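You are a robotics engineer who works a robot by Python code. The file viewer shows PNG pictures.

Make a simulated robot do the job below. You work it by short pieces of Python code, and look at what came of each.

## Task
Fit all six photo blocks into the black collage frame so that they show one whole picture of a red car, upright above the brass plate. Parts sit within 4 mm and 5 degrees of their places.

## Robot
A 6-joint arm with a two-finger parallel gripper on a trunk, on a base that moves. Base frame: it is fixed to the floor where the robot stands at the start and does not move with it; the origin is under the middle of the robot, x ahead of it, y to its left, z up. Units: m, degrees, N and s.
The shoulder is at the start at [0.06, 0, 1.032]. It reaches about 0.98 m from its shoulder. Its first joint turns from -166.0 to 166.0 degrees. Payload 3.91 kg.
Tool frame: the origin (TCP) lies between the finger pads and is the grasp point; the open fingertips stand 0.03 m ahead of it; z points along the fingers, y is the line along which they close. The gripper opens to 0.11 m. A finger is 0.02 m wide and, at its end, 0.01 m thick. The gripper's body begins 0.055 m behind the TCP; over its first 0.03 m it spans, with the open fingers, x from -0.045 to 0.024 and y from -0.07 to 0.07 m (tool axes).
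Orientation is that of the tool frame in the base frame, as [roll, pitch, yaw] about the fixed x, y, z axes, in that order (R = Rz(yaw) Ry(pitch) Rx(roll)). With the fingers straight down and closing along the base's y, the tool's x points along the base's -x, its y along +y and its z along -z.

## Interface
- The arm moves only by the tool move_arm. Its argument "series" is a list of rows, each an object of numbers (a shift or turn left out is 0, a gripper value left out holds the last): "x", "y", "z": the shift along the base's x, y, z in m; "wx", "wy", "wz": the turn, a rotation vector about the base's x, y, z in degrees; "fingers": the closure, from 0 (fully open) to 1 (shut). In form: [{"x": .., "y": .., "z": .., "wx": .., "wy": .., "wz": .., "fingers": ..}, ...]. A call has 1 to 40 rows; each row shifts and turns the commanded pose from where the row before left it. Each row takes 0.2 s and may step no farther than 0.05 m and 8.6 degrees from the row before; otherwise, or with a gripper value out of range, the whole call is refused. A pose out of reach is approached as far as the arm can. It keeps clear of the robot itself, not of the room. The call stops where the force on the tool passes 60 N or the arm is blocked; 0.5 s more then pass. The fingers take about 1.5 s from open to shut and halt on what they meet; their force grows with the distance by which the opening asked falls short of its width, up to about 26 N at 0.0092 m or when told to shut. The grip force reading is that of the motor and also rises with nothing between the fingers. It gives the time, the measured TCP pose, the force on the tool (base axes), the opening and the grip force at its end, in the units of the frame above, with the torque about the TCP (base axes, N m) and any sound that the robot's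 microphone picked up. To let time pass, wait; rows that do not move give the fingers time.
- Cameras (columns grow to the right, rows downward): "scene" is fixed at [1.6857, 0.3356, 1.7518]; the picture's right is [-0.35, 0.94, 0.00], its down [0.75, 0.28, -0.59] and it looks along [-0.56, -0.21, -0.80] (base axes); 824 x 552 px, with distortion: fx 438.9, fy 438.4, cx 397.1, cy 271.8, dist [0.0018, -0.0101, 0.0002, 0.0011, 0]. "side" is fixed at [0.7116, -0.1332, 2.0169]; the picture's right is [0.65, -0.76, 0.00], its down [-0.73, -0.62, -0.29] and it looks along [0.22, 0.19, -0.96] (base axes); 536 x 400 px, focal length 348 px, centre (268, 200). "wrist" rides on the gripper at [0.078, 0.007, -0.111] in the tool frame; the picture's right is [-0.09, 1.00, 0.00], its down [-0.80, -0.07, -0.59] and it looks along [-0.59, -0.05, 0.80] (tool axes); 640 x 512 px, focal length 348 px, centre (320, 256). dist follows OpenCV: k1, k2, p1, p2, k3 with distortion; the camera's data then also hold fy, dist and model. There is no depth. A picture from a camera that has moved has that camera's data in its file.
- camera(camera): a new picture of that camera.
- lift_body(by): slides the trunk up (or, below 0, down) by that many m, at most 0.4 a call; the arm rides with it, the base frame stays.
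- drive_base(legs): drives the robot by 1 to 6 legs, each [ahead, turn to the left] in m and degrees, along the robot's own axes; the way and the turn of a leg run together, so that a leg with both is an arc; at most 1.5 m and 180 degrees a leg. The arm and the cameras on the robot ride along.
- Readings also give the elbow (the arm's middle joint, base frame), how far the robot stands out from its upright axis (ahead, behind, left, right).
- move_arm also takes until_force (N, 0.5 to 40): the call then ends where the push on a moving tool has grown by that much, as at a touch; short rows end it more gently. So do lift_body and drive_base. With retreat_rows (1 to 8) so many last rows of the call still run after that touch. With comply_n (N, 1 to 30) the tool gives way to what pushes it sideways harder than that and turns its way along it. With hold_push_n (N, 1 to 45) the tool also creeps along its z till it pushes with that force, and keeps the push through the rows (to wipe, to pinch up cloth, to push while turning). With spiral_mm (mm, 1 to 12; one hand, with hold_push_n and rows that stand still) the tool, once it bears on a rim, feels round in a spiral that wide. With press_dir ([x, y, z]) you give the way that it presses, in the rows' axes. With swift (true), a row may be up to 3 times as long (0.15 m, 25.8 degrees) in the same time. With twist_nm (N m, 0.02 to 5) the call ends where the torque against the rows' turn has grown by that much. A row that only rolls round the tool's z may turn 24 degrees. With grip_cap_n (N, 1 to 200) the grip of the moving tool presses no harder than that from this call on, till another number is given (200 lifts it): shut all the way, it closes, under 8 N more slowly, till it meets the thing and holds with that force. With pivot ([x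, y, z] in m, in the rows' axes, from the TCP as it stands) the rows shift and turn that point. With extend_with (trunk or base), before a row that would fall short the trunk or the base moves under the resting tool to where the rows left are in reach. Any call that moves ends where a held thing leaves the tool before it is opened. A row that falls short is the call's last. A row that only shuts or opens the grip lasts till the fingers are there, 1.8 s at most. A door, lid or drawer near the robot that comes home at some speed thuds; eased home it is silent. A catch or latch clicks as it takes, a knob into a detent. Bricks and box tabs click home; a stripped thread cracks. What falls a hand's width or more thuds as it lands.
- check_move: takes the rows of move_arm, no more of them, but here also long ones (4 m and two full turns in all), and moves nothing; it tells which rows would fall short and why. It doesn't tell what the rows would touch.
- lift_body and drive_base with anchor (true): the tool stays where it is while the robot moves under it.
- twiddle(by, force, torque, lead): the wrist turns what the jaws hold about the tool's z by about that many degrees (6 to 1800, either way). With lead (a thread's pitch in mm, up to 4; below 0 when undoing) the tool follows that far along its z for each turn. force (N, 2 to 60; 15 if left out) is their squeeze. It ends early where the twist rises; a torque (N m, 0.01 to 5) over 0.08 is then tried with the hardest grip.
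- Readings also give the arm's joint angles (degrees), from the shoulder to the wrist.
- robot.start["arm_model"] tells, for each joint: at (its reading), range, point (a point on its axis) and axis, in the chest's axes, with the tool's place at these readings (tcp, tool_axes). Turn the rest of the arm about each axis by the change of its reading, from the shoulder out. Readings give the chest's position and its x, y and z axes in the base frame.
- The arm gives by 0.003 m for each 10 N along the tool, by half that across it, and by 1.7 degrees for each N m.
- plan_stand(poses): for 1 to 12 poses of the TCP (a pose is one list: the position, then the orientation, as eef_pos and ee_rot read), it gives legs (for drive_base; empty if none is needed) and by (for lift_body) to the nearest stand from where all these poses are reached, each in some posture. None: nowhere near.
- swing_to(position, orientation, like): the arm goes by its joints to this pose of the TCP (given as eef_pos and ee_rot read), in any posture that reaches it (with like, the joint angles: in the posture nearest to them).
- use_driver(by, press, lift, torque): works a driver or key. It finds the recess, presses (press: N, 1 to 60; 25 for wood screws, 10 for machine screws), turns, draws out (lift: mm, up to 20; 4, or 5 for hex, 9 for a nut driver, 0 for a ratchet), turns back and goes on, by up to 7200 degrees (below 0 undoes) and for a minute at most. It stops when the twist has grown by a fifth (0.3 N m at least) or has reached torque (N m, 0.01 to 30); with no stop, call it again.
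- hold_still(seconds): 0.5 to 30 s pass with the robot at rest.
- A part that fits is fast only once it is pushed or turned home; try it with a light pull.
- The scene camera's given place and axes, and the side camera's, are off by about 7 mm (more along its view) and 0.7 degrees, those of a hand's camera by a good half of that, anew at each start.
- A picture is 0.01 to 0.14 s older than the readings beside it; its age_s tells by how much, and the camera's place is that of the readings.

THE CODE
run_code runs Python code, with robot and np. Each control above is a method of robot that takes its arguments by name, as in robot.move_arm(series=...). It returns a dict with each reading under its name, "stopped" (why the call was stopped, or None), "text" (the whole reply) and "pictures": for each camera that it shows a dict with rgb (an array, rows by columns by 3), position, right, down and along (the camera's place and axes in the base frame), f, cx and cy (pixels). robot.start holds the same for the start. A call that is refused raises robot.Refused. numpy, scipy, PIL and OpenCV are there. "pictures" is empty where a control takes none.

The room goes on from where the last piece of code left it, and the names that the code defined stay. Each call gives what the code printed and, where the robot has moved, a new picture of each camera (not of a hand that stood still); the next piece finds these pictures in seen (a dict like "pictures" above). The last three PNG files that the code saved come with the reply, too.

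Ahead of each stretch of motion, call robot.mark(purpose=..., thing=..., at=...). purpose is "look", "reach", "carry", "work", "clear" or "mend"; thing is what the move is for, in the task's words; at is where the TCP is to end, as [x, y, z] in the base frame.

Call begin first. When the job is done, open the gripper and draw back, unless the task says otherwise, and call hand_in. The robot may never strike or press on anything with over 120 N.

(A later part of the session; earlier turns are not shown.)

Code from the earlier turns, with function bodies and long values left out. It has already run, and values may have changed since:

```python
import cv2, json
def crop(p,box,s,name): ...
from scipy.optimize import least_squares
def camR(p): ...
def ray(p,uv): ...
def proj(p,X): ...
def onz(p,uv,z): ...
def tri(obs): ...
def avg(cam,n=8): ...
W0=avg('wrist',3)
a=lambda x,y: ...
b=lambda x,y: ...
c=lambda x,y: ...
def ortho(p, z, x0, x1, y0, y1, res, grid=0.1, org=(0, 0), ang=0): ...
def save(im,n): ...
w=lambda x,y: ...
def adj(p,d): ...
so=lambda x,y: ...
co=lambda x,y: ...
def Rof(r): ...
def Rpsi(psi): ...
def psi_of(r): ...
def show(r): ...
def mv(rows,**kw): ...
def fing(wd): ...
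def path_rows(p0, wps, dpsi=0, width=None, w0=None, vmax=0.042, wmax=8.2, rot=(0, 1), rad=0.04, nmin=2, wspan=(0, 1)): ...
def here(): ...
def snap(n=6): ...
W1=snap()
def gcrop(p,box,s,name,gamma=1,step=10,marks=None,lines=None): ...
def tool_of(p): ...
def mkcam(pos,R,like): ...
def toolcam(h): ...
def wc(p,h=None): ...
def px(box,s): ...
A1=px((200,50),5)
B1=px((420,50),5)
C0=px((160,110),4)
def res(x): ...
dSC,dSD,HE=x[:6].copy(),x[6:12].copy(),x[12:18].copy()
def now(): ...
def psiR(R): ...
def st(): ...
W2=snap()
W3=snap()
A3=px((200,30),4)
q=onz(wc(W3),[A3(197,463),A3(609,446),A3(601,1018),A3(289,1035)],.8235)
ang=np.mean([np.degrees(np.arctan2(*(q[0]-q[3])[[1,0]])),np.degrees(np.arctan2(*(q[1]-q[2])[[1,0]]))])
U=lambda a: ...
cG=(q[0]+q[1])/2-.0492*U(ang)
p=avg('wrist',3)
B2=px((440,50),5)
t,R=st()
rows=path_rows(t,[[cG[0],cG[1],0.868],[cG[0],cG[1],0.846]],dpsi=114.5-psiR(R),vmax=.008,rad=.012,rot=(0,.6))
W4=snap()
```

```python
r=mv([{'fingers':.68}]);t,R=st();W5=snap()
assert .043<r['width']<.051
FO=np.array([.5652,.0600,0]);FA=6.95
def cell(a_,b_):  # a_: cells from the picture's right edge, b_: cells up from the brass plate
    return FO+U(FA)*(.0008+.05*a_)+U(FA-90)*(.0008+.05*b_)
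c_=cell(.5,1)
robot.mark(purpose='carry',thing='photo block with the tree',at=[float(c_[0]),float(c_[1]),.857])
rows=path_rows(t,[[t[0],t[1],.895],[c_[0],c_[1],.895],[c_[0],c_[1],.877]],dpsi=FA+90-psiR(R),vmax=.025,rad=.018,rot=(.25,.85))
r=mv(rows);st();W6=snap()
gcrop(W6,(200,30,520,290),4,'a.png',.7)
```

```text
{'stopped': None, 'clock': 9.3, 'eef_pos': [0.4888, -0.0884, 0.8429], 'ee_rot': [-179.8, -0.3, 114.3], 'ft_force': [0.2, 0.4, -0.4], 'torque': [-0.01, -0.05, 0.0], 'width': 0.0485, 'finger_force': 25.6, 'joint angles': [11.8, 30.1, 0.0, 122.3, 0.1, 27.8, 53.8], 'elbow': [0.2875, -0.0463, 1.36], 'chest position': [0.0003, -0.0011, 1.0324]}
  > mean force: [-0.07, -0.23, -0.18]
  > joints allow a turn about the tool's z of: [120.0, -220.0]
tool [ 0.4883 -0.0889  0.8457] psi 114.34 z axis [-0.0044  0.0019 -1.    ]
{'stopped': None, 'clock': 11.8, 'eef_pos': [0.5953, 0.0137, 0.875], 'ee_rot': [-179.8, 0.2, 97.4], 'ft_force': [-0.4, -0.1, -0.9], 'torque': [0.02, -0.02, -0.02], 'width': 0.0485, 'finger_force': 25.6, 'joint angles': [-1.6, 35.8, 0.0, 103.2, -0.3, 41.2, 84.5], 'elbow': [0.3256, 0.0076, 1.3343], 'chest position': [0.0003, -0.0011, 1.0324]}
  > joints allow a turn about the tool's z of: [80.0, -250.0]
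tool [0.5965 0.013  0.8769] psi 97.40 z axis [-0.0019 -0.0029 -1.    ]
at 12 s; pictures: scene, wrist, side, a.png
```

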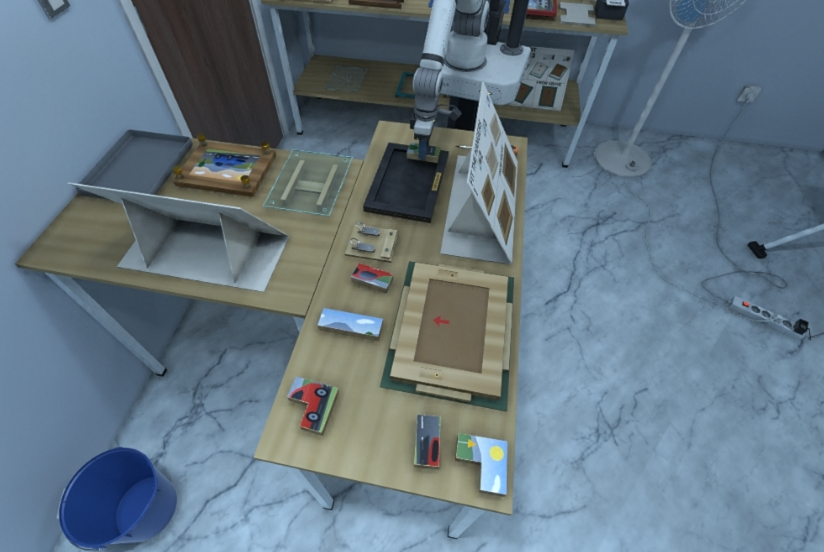

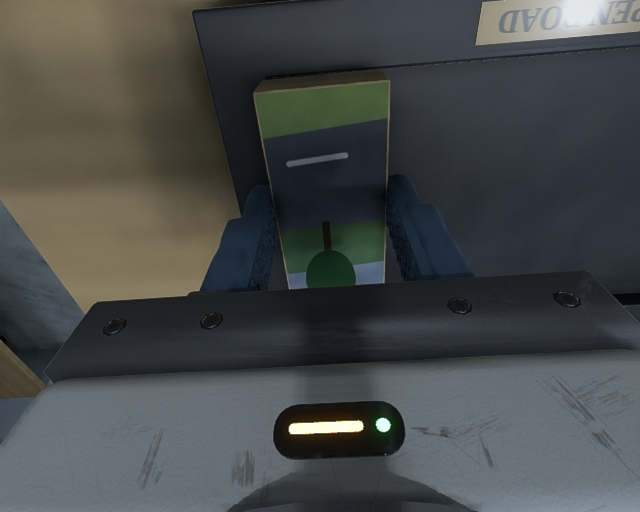

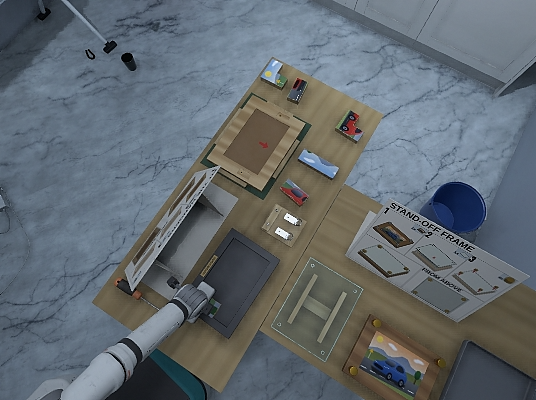

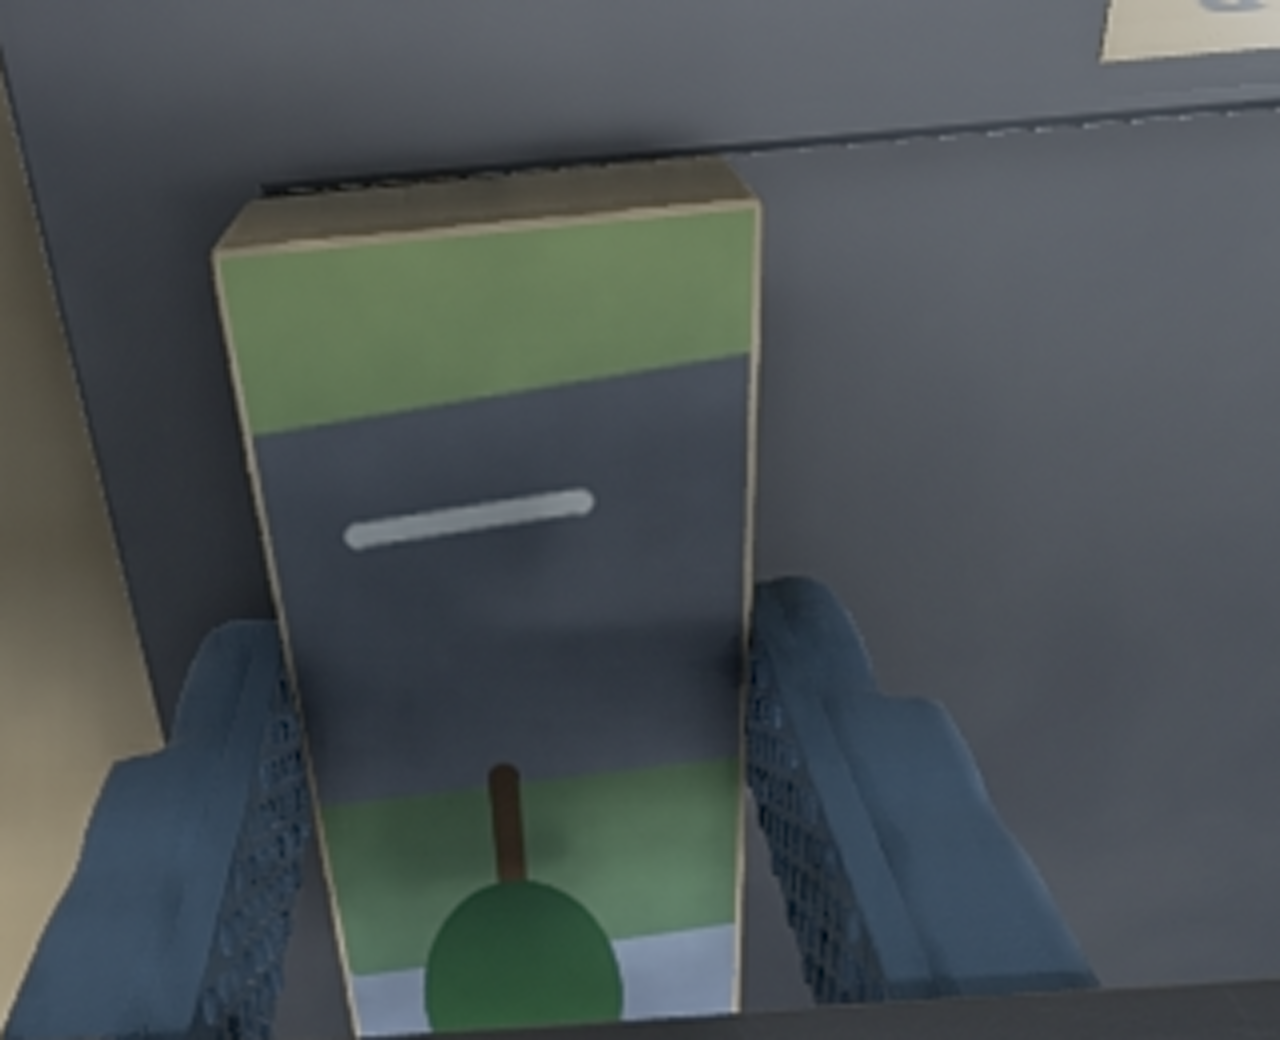

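```python
gcrop(W6,(180,0,300,110),10,'a.png',.5)
gcrop(W6,(460,0,640,90),8,'b.png',.5)
gcrop(W4,(440,150,640,310),7,'c.png',.45)
```

```text
at 12 s; pictures: a.png, b.png, c.png
```

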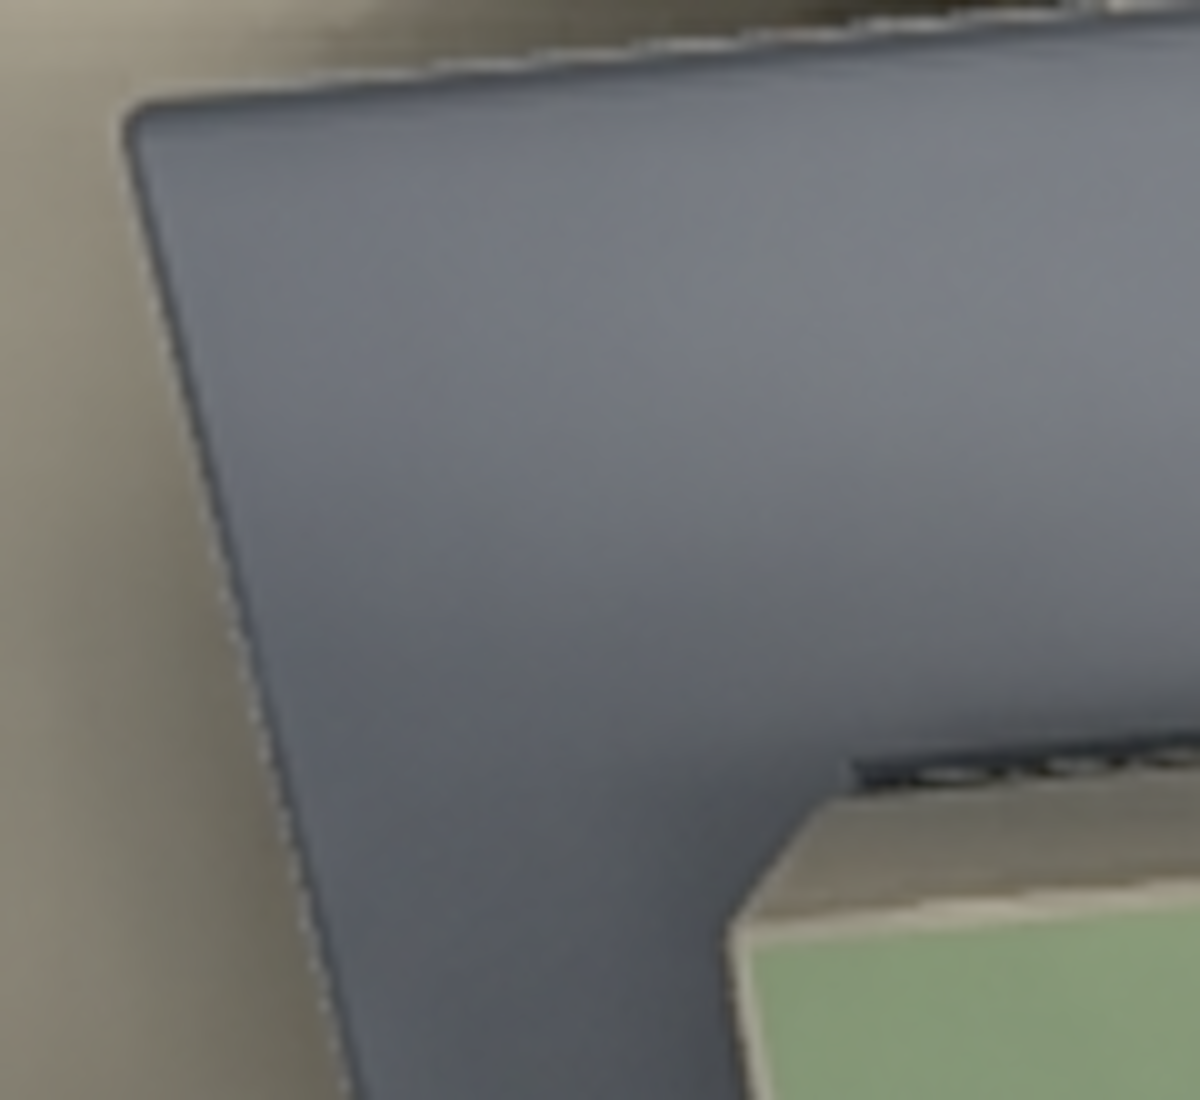

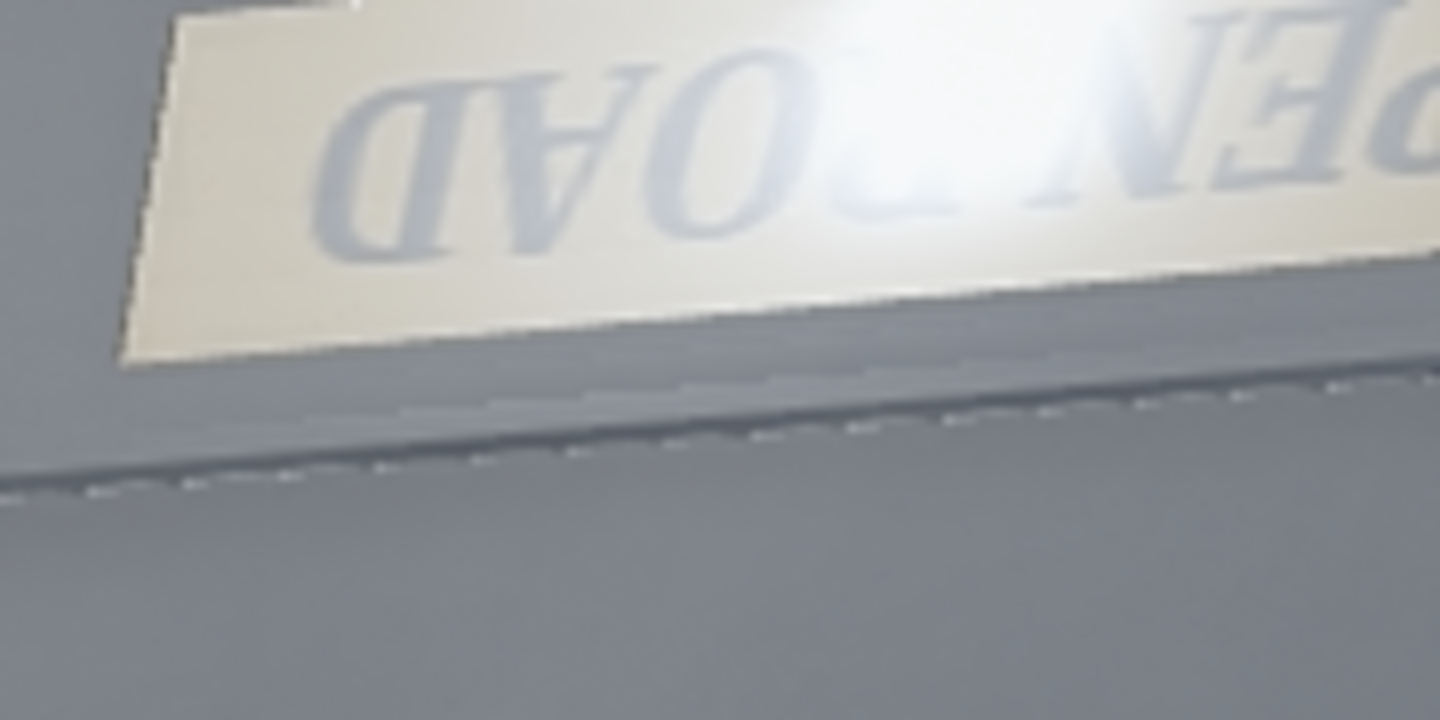

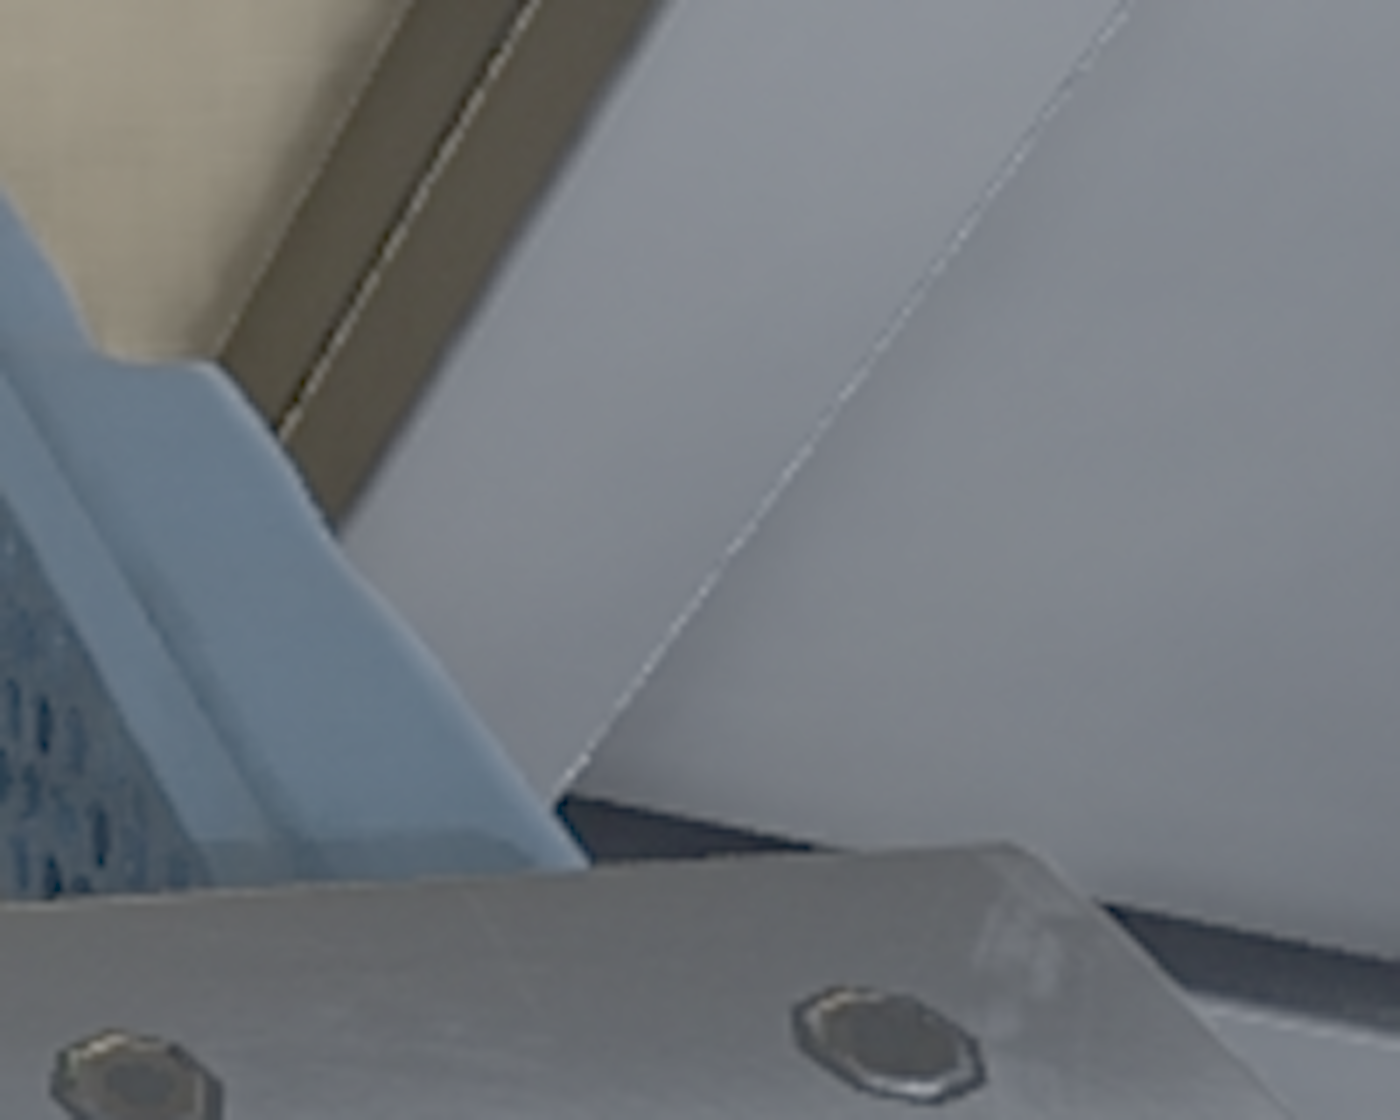

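```python
E6=px((180,0),10);F6=px((460,0),8);C4=px((440,150),7);A4=px((200,30),4)
V={'W0':W0,'W1':W1,'W2':W2,'W3':W3,'W4':W4,'W6':W6}
# observations: view, object, pixel, a-expr, b-expr, z-expr
O=[]
def ob(v,o,uv,a_,b_,z,s=.35): O.append((v,o,np.array(uv,float),a_,b_,z,s))
ob('W0','F',w(381,644),'-rw','Lb+rw','zf',.6);ob('W0','F',w(1087,527),'-rw','-rw','zf',.6);ob('W0','F',w(472,696),'0','Lb','zf',.6)
ob('W0','F',w(371,605),'-rw','Lb+rw','zt',.6);ob('W0','F',w(1048,489),'-rw','-rw','zt',.6)
ob('W1','F',B1(453,450),'0','0','zf');ob('W1','F',B1(262,757),'0',None,'zf');ob('W1','F',B1(1090,661),None,'0','zf');ob('W1','F',B1(1090,381),None,'-rw','zf');ob('W1','F',B1(303,86),'-rw','-rw','zt',.7);ob('W1','F',B1(44,598),'-rw',None,'zt')
ob('W2','F',B2(637,593),'0','0','zf');ob('W2','F',B2(335,987),'0',None,'zf');ob('W2','F',B2(995,711),None,'0','zf');ob('W2','F',B2(446,120),'-rw','-rw','zt',.7);ob('W2','F',B2(77,740),'-rw',None,'zt')
ob('W4','F',C4(1122,10),'0',None,'zf');ob('W4','F',C4(570,783),'0',None,'zf');ob('W4','F',C4(580,795),None,'Lb','zp');ob('W4','F',C4(1390,961),None,'Lb','zp');ob('W4','F',C4(1390,1034),None,'Lb','zf-.0005');ob('W4','F',C4(405,3),'-rw',None,'zt');ob('W4','F',C4(218,355),'-rw',None,'zt')
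ob('W6','F',E6(853,785),'0','0','zf');ob('W6','F',E6(130,170),'-rw',None,'zf');ob('W6','F',E6(352,1085),'-rw',None,'zf');ob('W6','F',A4(163,735),'-rw',None,'zf');ob('W6','F',E6(200,96),None,'-rw','zf');ob('W6','F',E6(1150,12),None,'-rw','zf')
ob('W6','F',F6(100,490),None,'0','zf');ob('W6','F',F6(1340,386),None,'0','zf')
ob('W6','F',F6(120,367),'pa','pb','zf+.001')
# block G: a across (0..bw), b along from the grass end
for v,o,L in (('W0','G0',[w(1026,176),w(1068,333),None,w(641,381)]),('W1','G0',[A1(370,143),A1(858,93),A1(858,930),A1(492,955)])):
    for uv,(a_,b_) in zip(L,(('0','0'),('bw','0'),('bw','bw+cs'),('0','bw+cs'))):
        if uv is not None: ob(v,o,uv,a_,b_,'zt+bh')
ob('W0','G0',w(620,350),'0','bw+cs','zt',.6);ob('W0','G0',w(979,149),'0','0','zt',.6)
for v,o,z,L in (('W3','G1','zt+bh',[(197,463),(609,446),(601,1018),(289,1035),(410,398)]),('W4','G1','zt+bh',[(207,249),(753,201),(728,1012),(350,1034),(490,175)]),('W6','G2','zG',[(214,250),(762,200),(741,1010),(356,1035),(490,177)])):
    for uv,(a_,b_) in zip(L,(('0','0'),('bw','0'),('bw',None),('0',None))): ob(v,o,A4(*uv),a_,b_,z)
    ob(v,o,A4(*L[4]),None,'0',z+'-bh',.6)
ob('W3','G1',A4(598,393),'bw','0','zt',.7);ob('W6','G2',E6(828,800),'0','0','zG-bh',.7)
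PAR=dict(zt=.8,zf=.824,zp=.812,bh=.024,bw=.0485,cs=.05,rw=.025,Lb=.152,pa=.09,pb=-.005,zG=.855)
OBJ={'F':[.5652,.06,6.95],'G0':[.4365,.0358,28.4],'G1':[.4451,-.055,24.5],'G2':[.566,.059,7]}
FING=[(.11,[C0(180,323),C0(224,468),C0(1185,242),C0(1163,395)]),(.0741,[A1(221,688),A1(264,865),A1(1073,620),A1(1059,800)])]
def solve(extra=None,sp=.0007,sr=.08,verbose=True):
    global HE,VD
    pk=list(PAR);ok=list(OBJ);vk=list(V)
    code={e:compile(e,'','eval') for o_ in O for e in o_[3:6] if e is not None}
    def unpack(x):
        h=x[:6];i=6
        P_=dict(zip(pk,x[i:i+len(pk)]));i+=len(pk)
        B=dict(zip(ok,x[i:i+3*len(ok)].reshape(-1,3)));i+=3*len(ok)
        return h,P_,B,dict(zip(vk,x[i:].reshape(-1,6)))
    N=np.array([[(o_[2][0]-W0['cx'])/W0['f'],(o_[2][1]-W0['cy'])/W0['f'],1] for o_ in O])
    def res(x,det=False):
        h,P_,B,vd=unpack(x);cams={v:adj(wc(V[v],h),vd[v]) for v in vk};Rs={v:camR(cams[v]) for v in vk};r=[];dd=[]
        val={e:eval(c_,{},P_) for e,c_ in code.items()}
        for (v,o,uv,a_,b_,z,s),n in zip(O,N):
            C=cams[v]['position'];d=Rs[v]@n;t=(val[z]-C[2])/d[2];X=C+t*d
            ca,sa=np.cos(B[o][2]),np.sin(B[o][2]);dx,dy=X[0]-B[o][0],X[1]-B[o][1];k=W0['f']/t*abs(d[2])**.5/np.linalg.norm(n)**.5
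            for e,m in((a_,ca*dx+sa*dy),(b_,sa*dx-ca*dy)):
                if e is not None: r.append((m-val[e])*k/s);dd.append((v,o,e,z,round((m-val[e])*1000,2),round(r[-1],1)))
        if det: return dd
        tc=toolcam(h)
        for wd,L in FING:
            r+=list((proj(tc,[[sx*.0092,sy*wd/2,.03] for sx,sy in((1,-1),(-1,-1),(1,1),(-1,1))])-np.array(L)).ravel()/1.)
        r+=list(h[:3]/.004)+list(h[3:]/np.radians(.35))
        for v in vk: r+=list(vd[v][:3]/sp)+list(vd[v][3:]/np.radians(sr))
        if extra: r+=extra(h,P_,B,vd)
        return np.array(r)
    x0=np.r_[HE,[PAR[k] for k in pk],np.concatenate([[OBJ[k][0],OBJ[k][1],np.radians(OBJ[k][2])] for k in ok]),np.zeros(6*len(vk))]
    s=least_squares(res,x0,x_scale=.001,loss='soft_l1',f_scale=2)
    HE,P_,B,VD=unpack(s.x);PAR.update(P_)
    for k in ok: OBJ[k]=[B[k][0],B[k][1],np.degrees(B[k][2])]
    sd=np.sqrt(np.diag(np.linalg.pinv(s.jac.T@s.jac)))
    if verbose:
        print('cost',s.cost,len(s.fun),'HE',HE,sd[:6]);print({k:(round(PAR[k],4),round(sd[6+i],4)) for i,k in enumerate(pk)})
        for k in ok: print(k,np.array(OBJ[k]))
        for v in vk: print(v,VD[v])
        print([d for d in res(s.x,True) if abs(d[-1])>2])
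t5=tool_of(W5)[0];t6=tool_of(W6)[0]
def extra(h,P_,B,vd): return [(P_['bw']-.0485)/.0002,(P_['zG']-(P_['zt']+P_['bh']+t6[2]+vd['W6'][2]-t5[2]))/.0007]
solve(extra)
def rel(o,F='F'):
    d=np.r_[np.array(OBJ[o][:2])-OBJ[F][:2],0];return np.array([d@U(OBJ[F][2]),d@U(OBJ[F][2]-90),OBJ[o][2]-OBJ[F][2]])
print(rel('G2'))
```

```text
cost 33.60734892995821 146 HE [-0.0054 -0.0041 -0.0005  0.0036  0.0014  0.0005] [0.0004 0.0005 0.0005 0.0024 0.0023 0.0026]
{'zt': (np.float64(0.7997), np.float64(0.0009)), 'zf': (np.float64(0.8228), np.float64(0.0008)), 'zp': (np.float64(0.8118), np.float64(0.001)), 'bh': (np.float64(0.0227), np.float64(0.0005)), 'bw': (np.float64(0.0485), np.float64(0.0002)), 'cs': (np.float64(0.0496), np.float64(0.0003)), 'rw': (np.float64(0.0255), np.float64(0.0002)), 'Lb': (np.float64(0.1507), np.float64(0.0006)), 'pa': (np.float64(0.0865), np.float64(0.0006)), 'pb': (np.float64(-0.0056), np.float64(0.0002)), 'zG': (np.float64(0.8546), np.float64(0.001))}
F [0.5669 0.0578 6.5661]
G0 [ 0.4376  0.0354 28.1154]
G1 [ 0.4442 -0.0551 24.2466]
G2 [0.5663 0.0584 7.1877]
W0 [-0.0002  0.0002  0.0002  0.0006  0.0003  0.0002]
W1 [ 0.0008 -0.0002  0.0007 -0.0004 -0.0008  0.0001]
W2 [ 0.0002 -0.001  -0.0001 -0.0009 -0.0001  0.0003]
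W3 [-0.0007  0.0001 -0.0001  0.0003  0.0005  0.0003]
W4 [ 0.0001  0.0003 -0.0004  0.0004  0.0003 -0.0006]
W6 [-0.0002  0.0004  0.0003  0.0003  0.0005 -0.0001]
[('W6', 'F', '0', 'zf', np.float64(-0.73), np.float64(-4.8)), ('W6', 'G2', 'bw', 'zG', np.float64(0.47), np.float64(2.3))]
[-0.0006 -0.0006  0.6215]
at 12 s; pictures: none, as the robot has not moved
```

```python
FA=OBJ['F'][2]
def fshift(da,db,dz): return U(FA)*da+U(FA-90)*db+np.array([0,0,dz])
t,R=st()
rows=path_rows(t,[t+fshift(.0021,.0029,-.005),t+fshift(.0021,.0029,-.015)],dpsi=-.6,vmax=.005,rad=.003,rot=(0,.5))
r=mv(rows,until_force=4);st();W7=snap()
gcrop(W7,(160,0,520,290),4,'a.png',.6)
```

```text
tool [0.5965 0.013  0.8769] psi 97.40 z axis [-0.0019 -0.0029 -1.    ]
{'stopped': None, 'clock': 13.1, 'eef_pos': [0.599, 0.0113, 0.8607], 'ee_rot': [-179.7, 0.1, 96.8], 'ft_force': [0.1, -0.7, -0.6], 'torque': [-0.04, -0.01, 0.0], 'width': 0.0485, 'finger_force': 25.9, 'joint angles': [-1.3, 37.6, 0.0, 102.7, -0.3, 39.8, 84.7], 'elbow': [0.3334, 0.0033, 1.3257], 'chest position': [0.0004, -0.0011, 1.0324]}
  > joints allow a turn about the tool's z of: [80.0, -250.0]
tool [0.5994 0.0123 0.861 ] psi 96.83 z axis [-0.0024 -0.0026 -1.    ]
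at 13 s; pictures: scene, wrist, side, a.png
```

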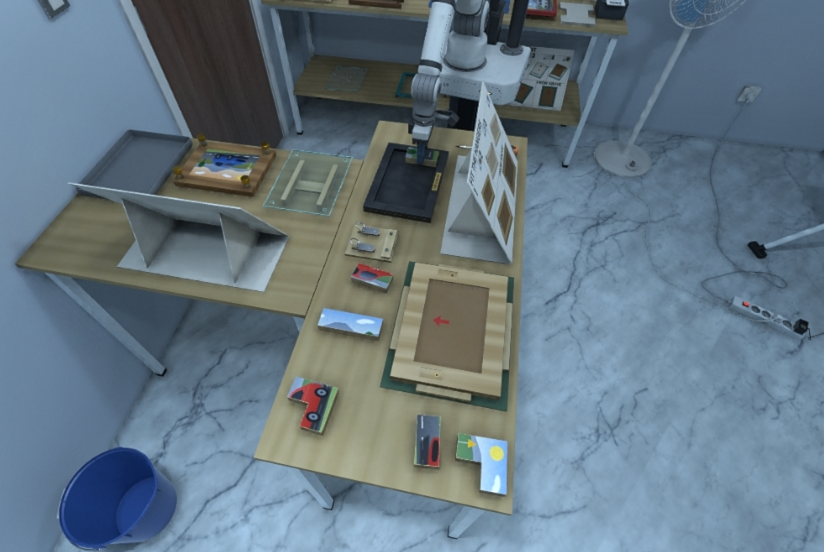

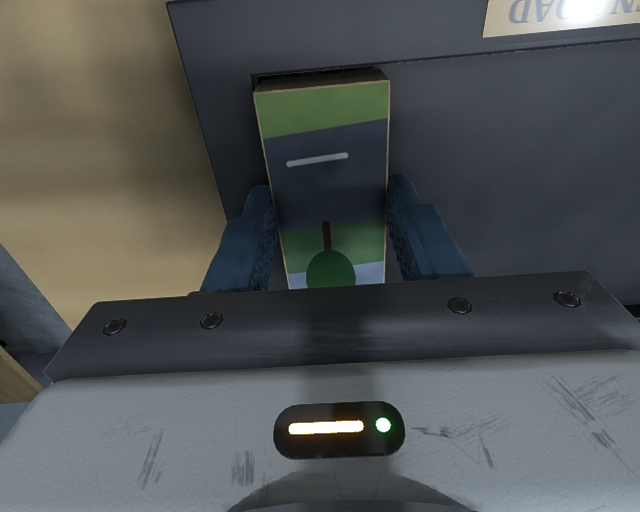

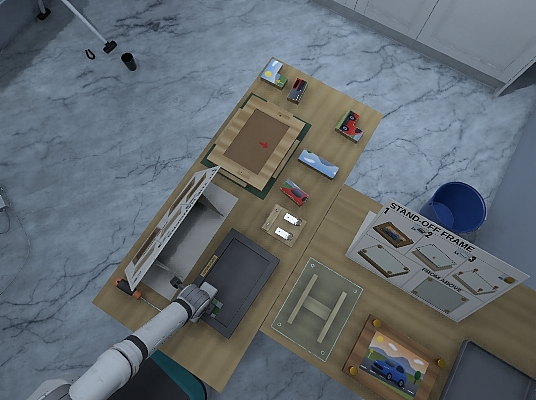

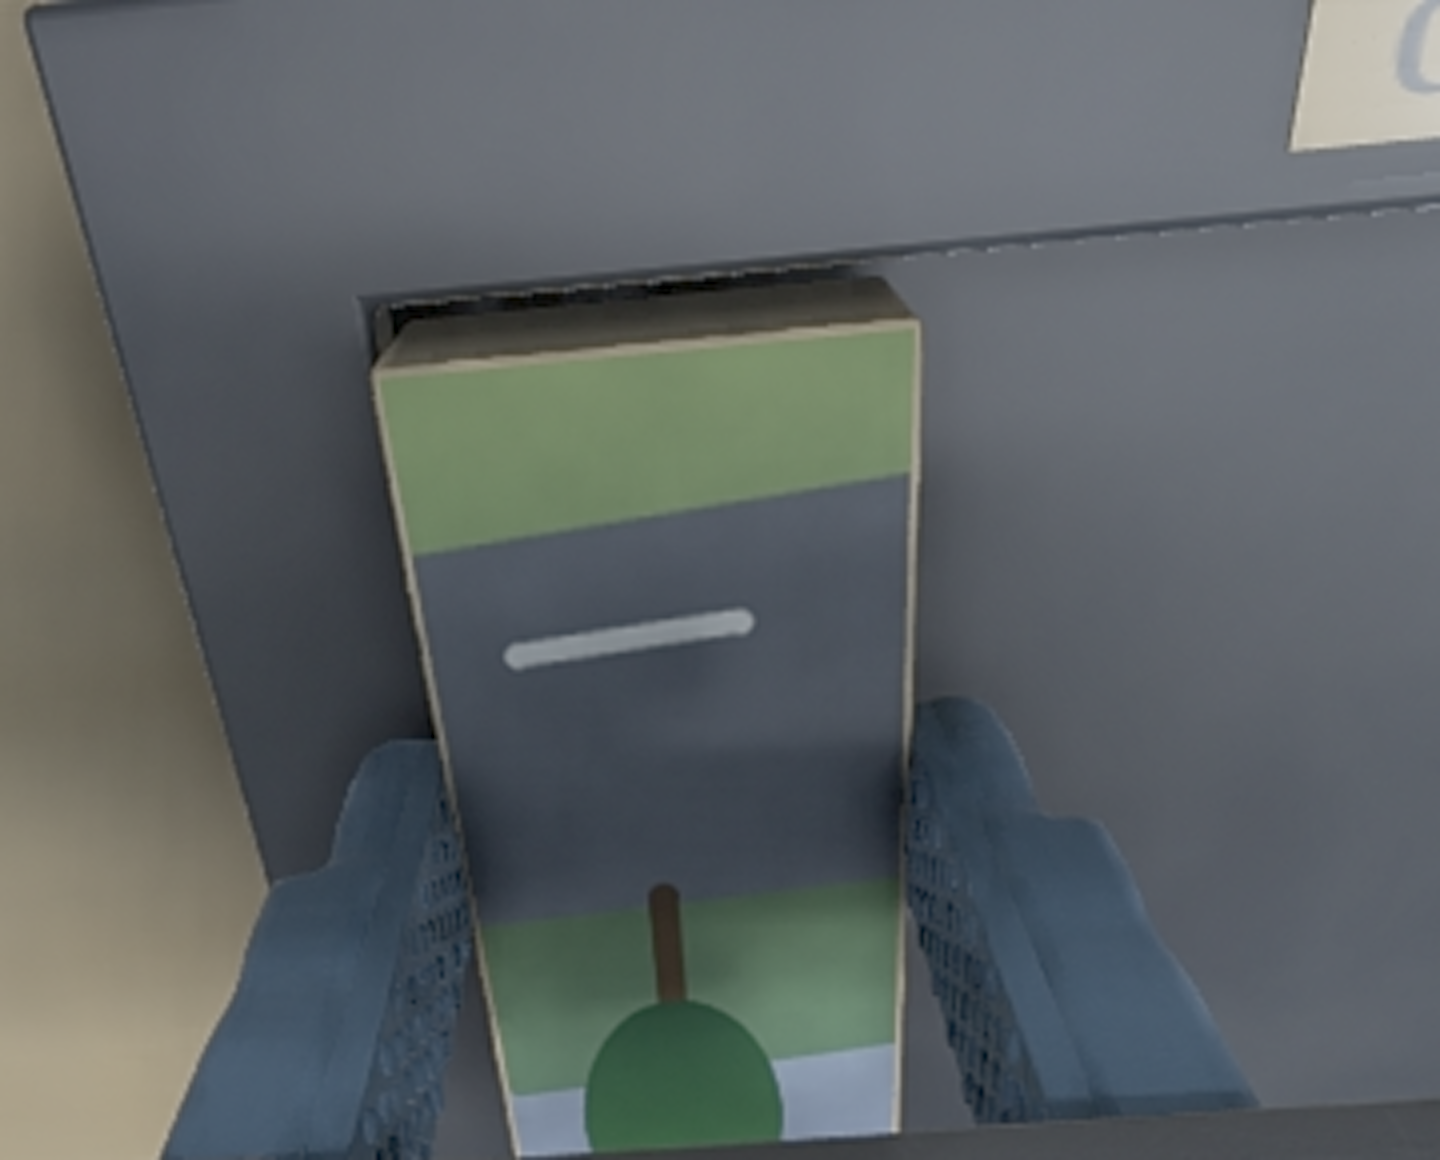

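```python
O[:]=[o_ for o_ in O if not(o_[0]=='W6' and o_[1]=='F' and o_[3]=='0' and o_[4]=='0')]
ob('W6','F',E6(853,785),None,'0','zf')
A7=px((160,0),4);V['W7']=W7;OBJ['G3']=list(OBJ['G2']);PAR['zG3']=PAR['zG']-.015
ob('W7','F',A7(371,306),'0','0','zf');ob('W7','F',A7(33,50),'-rw',None,'zf');ob('W7','F',A7(268,875),'-rw',None,'zf');ob('W7','F',A7(1420,207),None,'0','zf');ob('W7','F',A7(880,258),None,'0','zf');ob('W7','F',A7(1289,153),'pa','pb','zf+.001');ob('W7','F',A7(50,3),None,'-rw','zf')
for o_ in list(O):
    if o_[1]=='G2': ob('W7','G3',o_[2],o_[3],o_[4],o_[5].replace('zG','zG3'),o_[6])
t7=tool_of(W7)[0]
def extra(h,P_,B,vd): return [(P_['bw']-.0485)/.0002,(P_['zG']-(P_['zt']+P_['bh']+t6[2]+vd['W6'][2]-t5[2]))/.0007,(P_['zG']-t6[2]-vd['W6'][2]-(P_['zG3']-t7[2]-vd['W7'][2]))/.0001]
solve(extra);print(rel('G2')*[1000,1000,1],rel('G3')*[1000,1000,1])
```

```text
cost 32.71987368010544 170 HE [-0.0054 -0.0043 -0.0005  0.003   0.002  -0.0009] [0.0004 0.0005 0.0005 0.0023 0.0022 0.0026]
{'zt': (np.float64(0.7994), np.float64(0.0008)), 'zf': (np.float64(0.8224), np.float64(0.0008)), 'zp': (np.float64(0.8114), np.float64(0.0009)), 'bh': (np.float64(0.0229), np.float64(0.0005)), 'bw': (np.float64(0.0485), np.float64(0.0001)), 'cs': (np.float64(0.0497), np.float64(0.0003)), 'rw': (np.float64(0.0258), np.float64(0.0002)), 'Lb': (np.float64(0.1509), np.float64(0.0006)), 'pa': (np.float64(0.086), np.float64(0.0004)), 'pb': (np.float64(-0.0056), np.float64(0.0001)), 'zG': (np.float64(0.8542), np.float64(0.0009)), 'zG3': (np.float64(0.8387), np.float64(0.0009))}
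F [0.5672 0.0582 6.6623]
G0 [ 0.4375  0.0356 28.2052]
G1 [ 0.4443 -0.0549 24.3365]
G2 [0.5661 0.0588 7.2368]
G3 [0.5699 0.0558 6.6951]
W0 [-0.0002  0.0001  0.0004  0.0004  0.0001  0.0001]
W1 [ 0.0007  0.      0.0009 -0.0002 -0.0008  0.0005]
W2 [ 0.0002 -0.0007 -0.0001 -0.0008 -0.0001  0.0004]
W3 [-0.0007  0.0004 -0.0001  0.0005  0.0005  0.0004]
W4 [ 0.0002  0.0006 -0.0004  0.0005  0.0004 -0.0002]
W6 [-0.0003  0.0008 -0.0002  0.0007  0.0003 -0.0006]
W7 [ 0.0001 -0.0016  0.0003 -0.0006  0.0001 -0.    ]
[('W6', 'G2', 'bw', 'zG', np.float64(0.43), np.float64(2.1)), ('W7', 'G3', 'bw', 'zG3', np.float64(0.45), np.float64(2.2))]
[-0.9702 -0.7414  0.5745] [2.3949 2.6648 0.0329]
at 13 s; pictures: none, as the robot has not moved
```

```python
def rowsof(ds): return [{'x':float(d[0]),'y':float(d[1]),'z':float(d[2])} for d in ds]
r=mv(rowsof([fshift(-.0016,-.0018,-.0025),[0,0,-.0015],[0,0,-.001],[0,0,-.001],[0,0,-.001]]),until_force=3);st();W8=snap()
gcrop(W8,(160,0,520,290),4,'a.png',.6)
```

```text
{'stopped': "stopped in row 4: the force on the tool changed by as much as was asked; the commanded pose now lies on the row's line, as far along as the tool got", 'clock': 14.3, 'eef_pos': [0.5971, 0.0143, 0.8586], 'ee_rot': [180.0, 0.1, 96.6], 'ft_force': [2.7, 1.6, 0.2], 'torque': [-0.02, -0.03, -0.03], 'width': 0.0485, 'finger_force': 26.0, 'joint angles': [-1.3, 37.5, 0.0, 103.4, 0.0, 39.0, 84.7], 'elbow': [0.3324, 0.0054, 1.3268], 'chest position': [0.0005, -0.0011, 1.0324]}
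  > joints allow a turn about the tool's z of: [80.0, -250.0]
  > stopped in row 4: the force on the tool changed by as much as was asked; the commanded pose now lies on the row's line, as far along as the tool got
tool [0.5976 0.0122 0.8593] psi 96.69 z axis [ 0.0012 -0.0002 -1.    ]
at 14 s; pictures: scene, wrist, side, a.png
```

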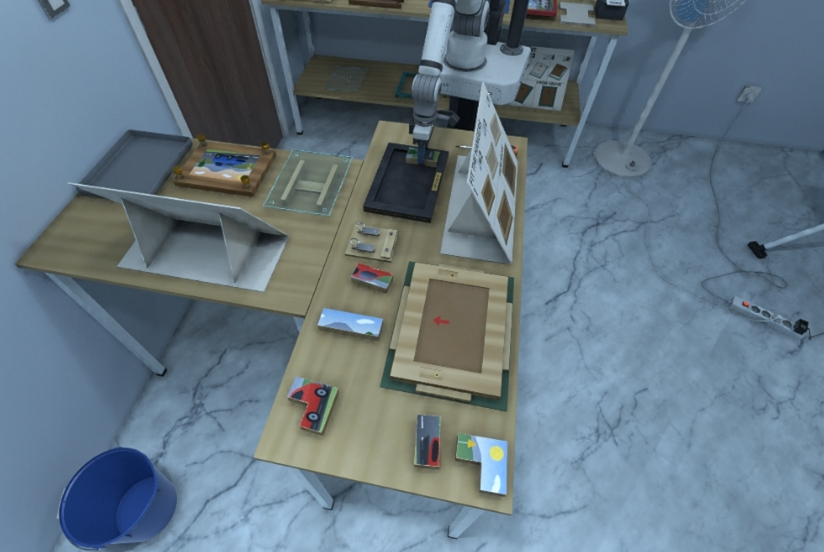

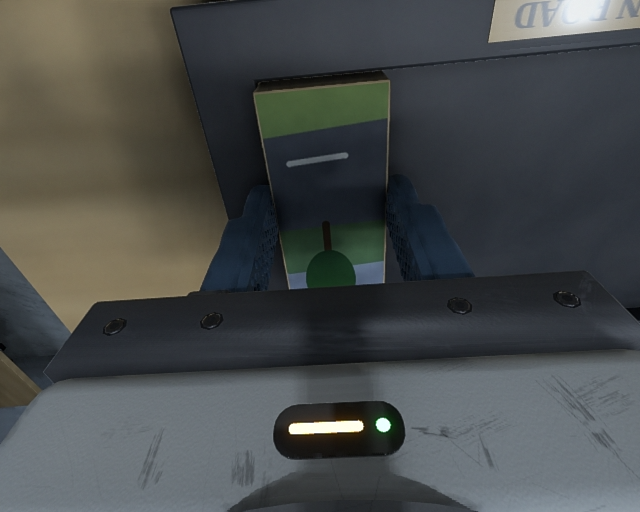

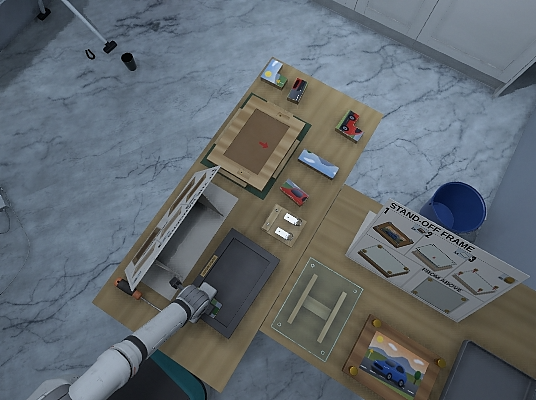

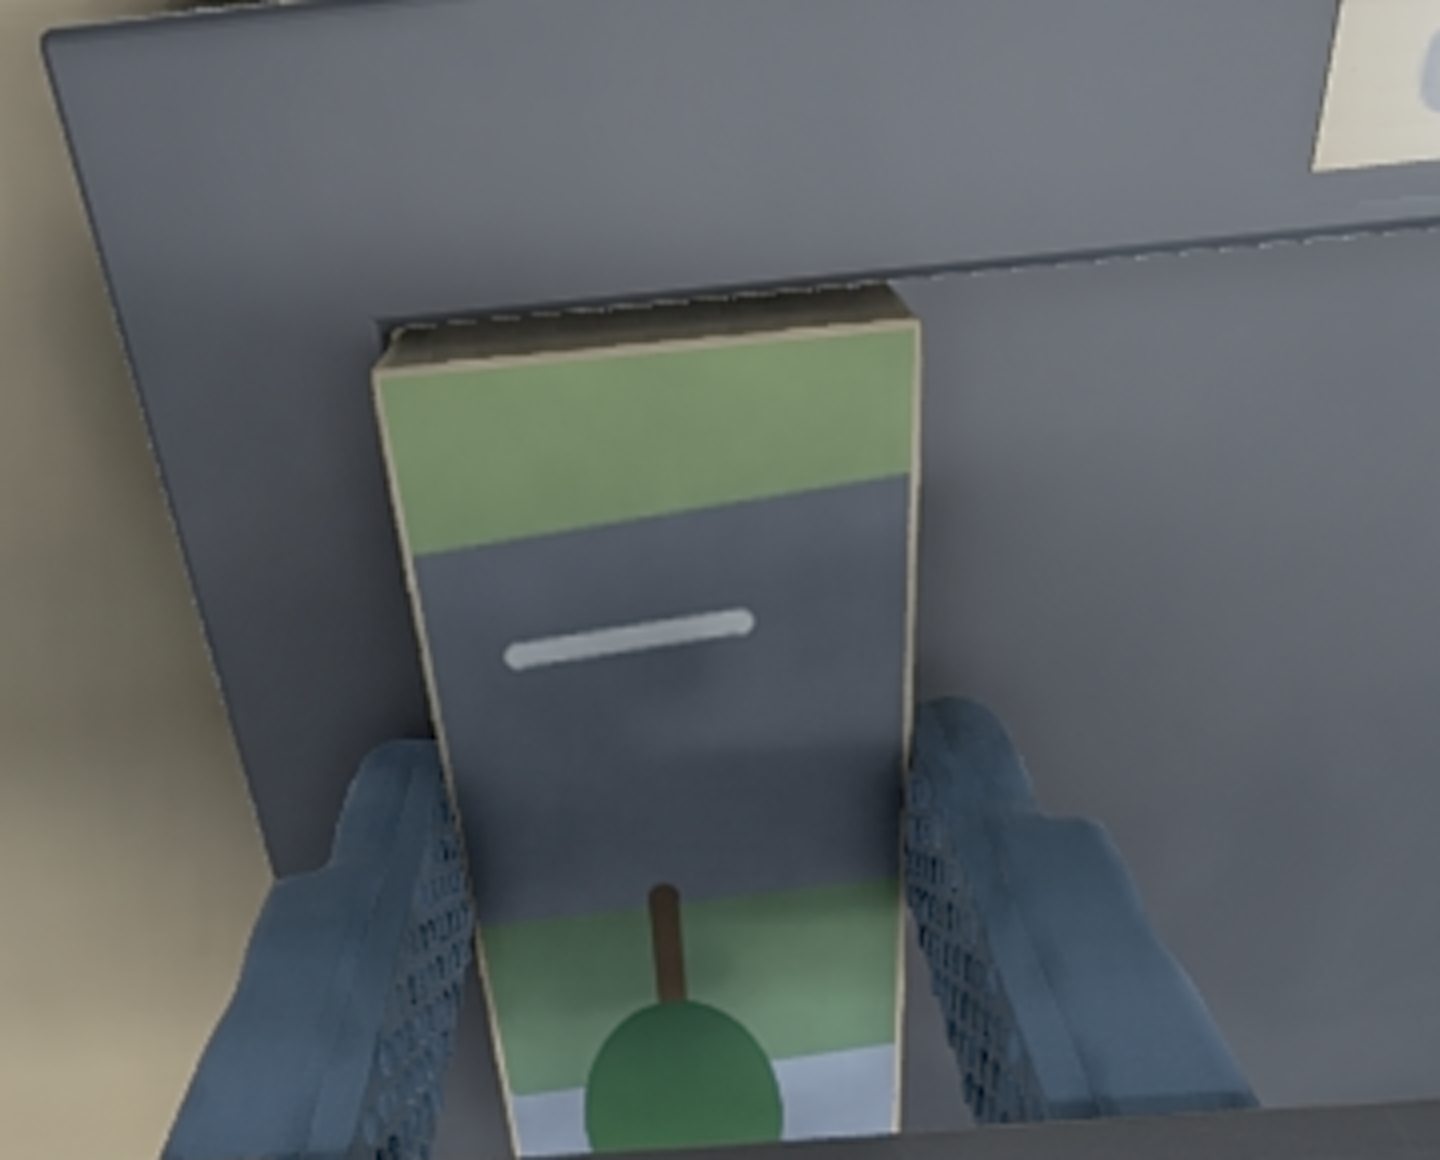

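```python
robot.mark(purpose='clear',thing='photo block with the tree',at=[0.385,0.012,0.97])
t,R=st()
rows=[{'fingers':fing(.074)}]+path_rows(t,[[t[0],t[1],.93],[.385,.012,.97]],rad=.04,vmax=.04)
print(robot.check_move(series=rows)['text'])
r=mv(rows);st();W9=snap()
print(r['text'])
```

```text
tool [0.5976 0.0122 0.8593] psi 96.69 z axis [ 0.0012 -0.0002 -1.    ]
every row is in reach
{'stopped': None, 'clock': 17.2, 'eef_pos': [0.3858, 0.0151, 0.9697], 'ee_rot': [179.9, 0.1, 96.6], 'ft_force': [-0.8, 0.1, 0.9], 'torque': [0.01, 0.01, 0.02], 'width': 0.0745, 'finger_force': 0.1, 'joint angles': [-2.4, 2.5, 0.0, 136.7, 0.0, 40.5, 85.7], 'elbow': [0.115, 0.0027, 1.43], 'chest position': [0.0001, -0.0011, 1.0324]}
  > joints allow a turn about the tool's z of: [80.0, -250.0]
tool [0.3873 0.0153 0.9703] psi 96.67 z axis [ 0.0047  0.0011 -1.    ]
clock: 17.2
eef_pos: [0.3858, 0.0151, 0.9697]
ee_rot: [179.9, 0.1, 96.6]
ft_force: [-0.8, 0.1, 0.9]
torque: [0.01, 0.01, 0.02]
width: 0.0745
finger_force: 0.1
joint angles: [-2.4, 2.5, 0.0, 136.7, 0.0, 40.5, 85.7]
elbow: [0.115, 0.0027, 1.43]
joints allow a turn about the tool's z of: [80.0, -250.0]
trunk travel left (down, up): [-0.457, 0.153]
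robot x, y, heading: [-0.0036, 0.0006, 0.1]
stands out: [0.444, 0.26, 0.263, 0.263]
chest position: [0.0001, -0.0011, 1.0324]
chest axes: [[1.0, 0.0, 0.0], [0.0, 1.0, 0.0], [0.0, 0.0, 1.0]]
at 17 s; pictures: scene, wrist, side
```

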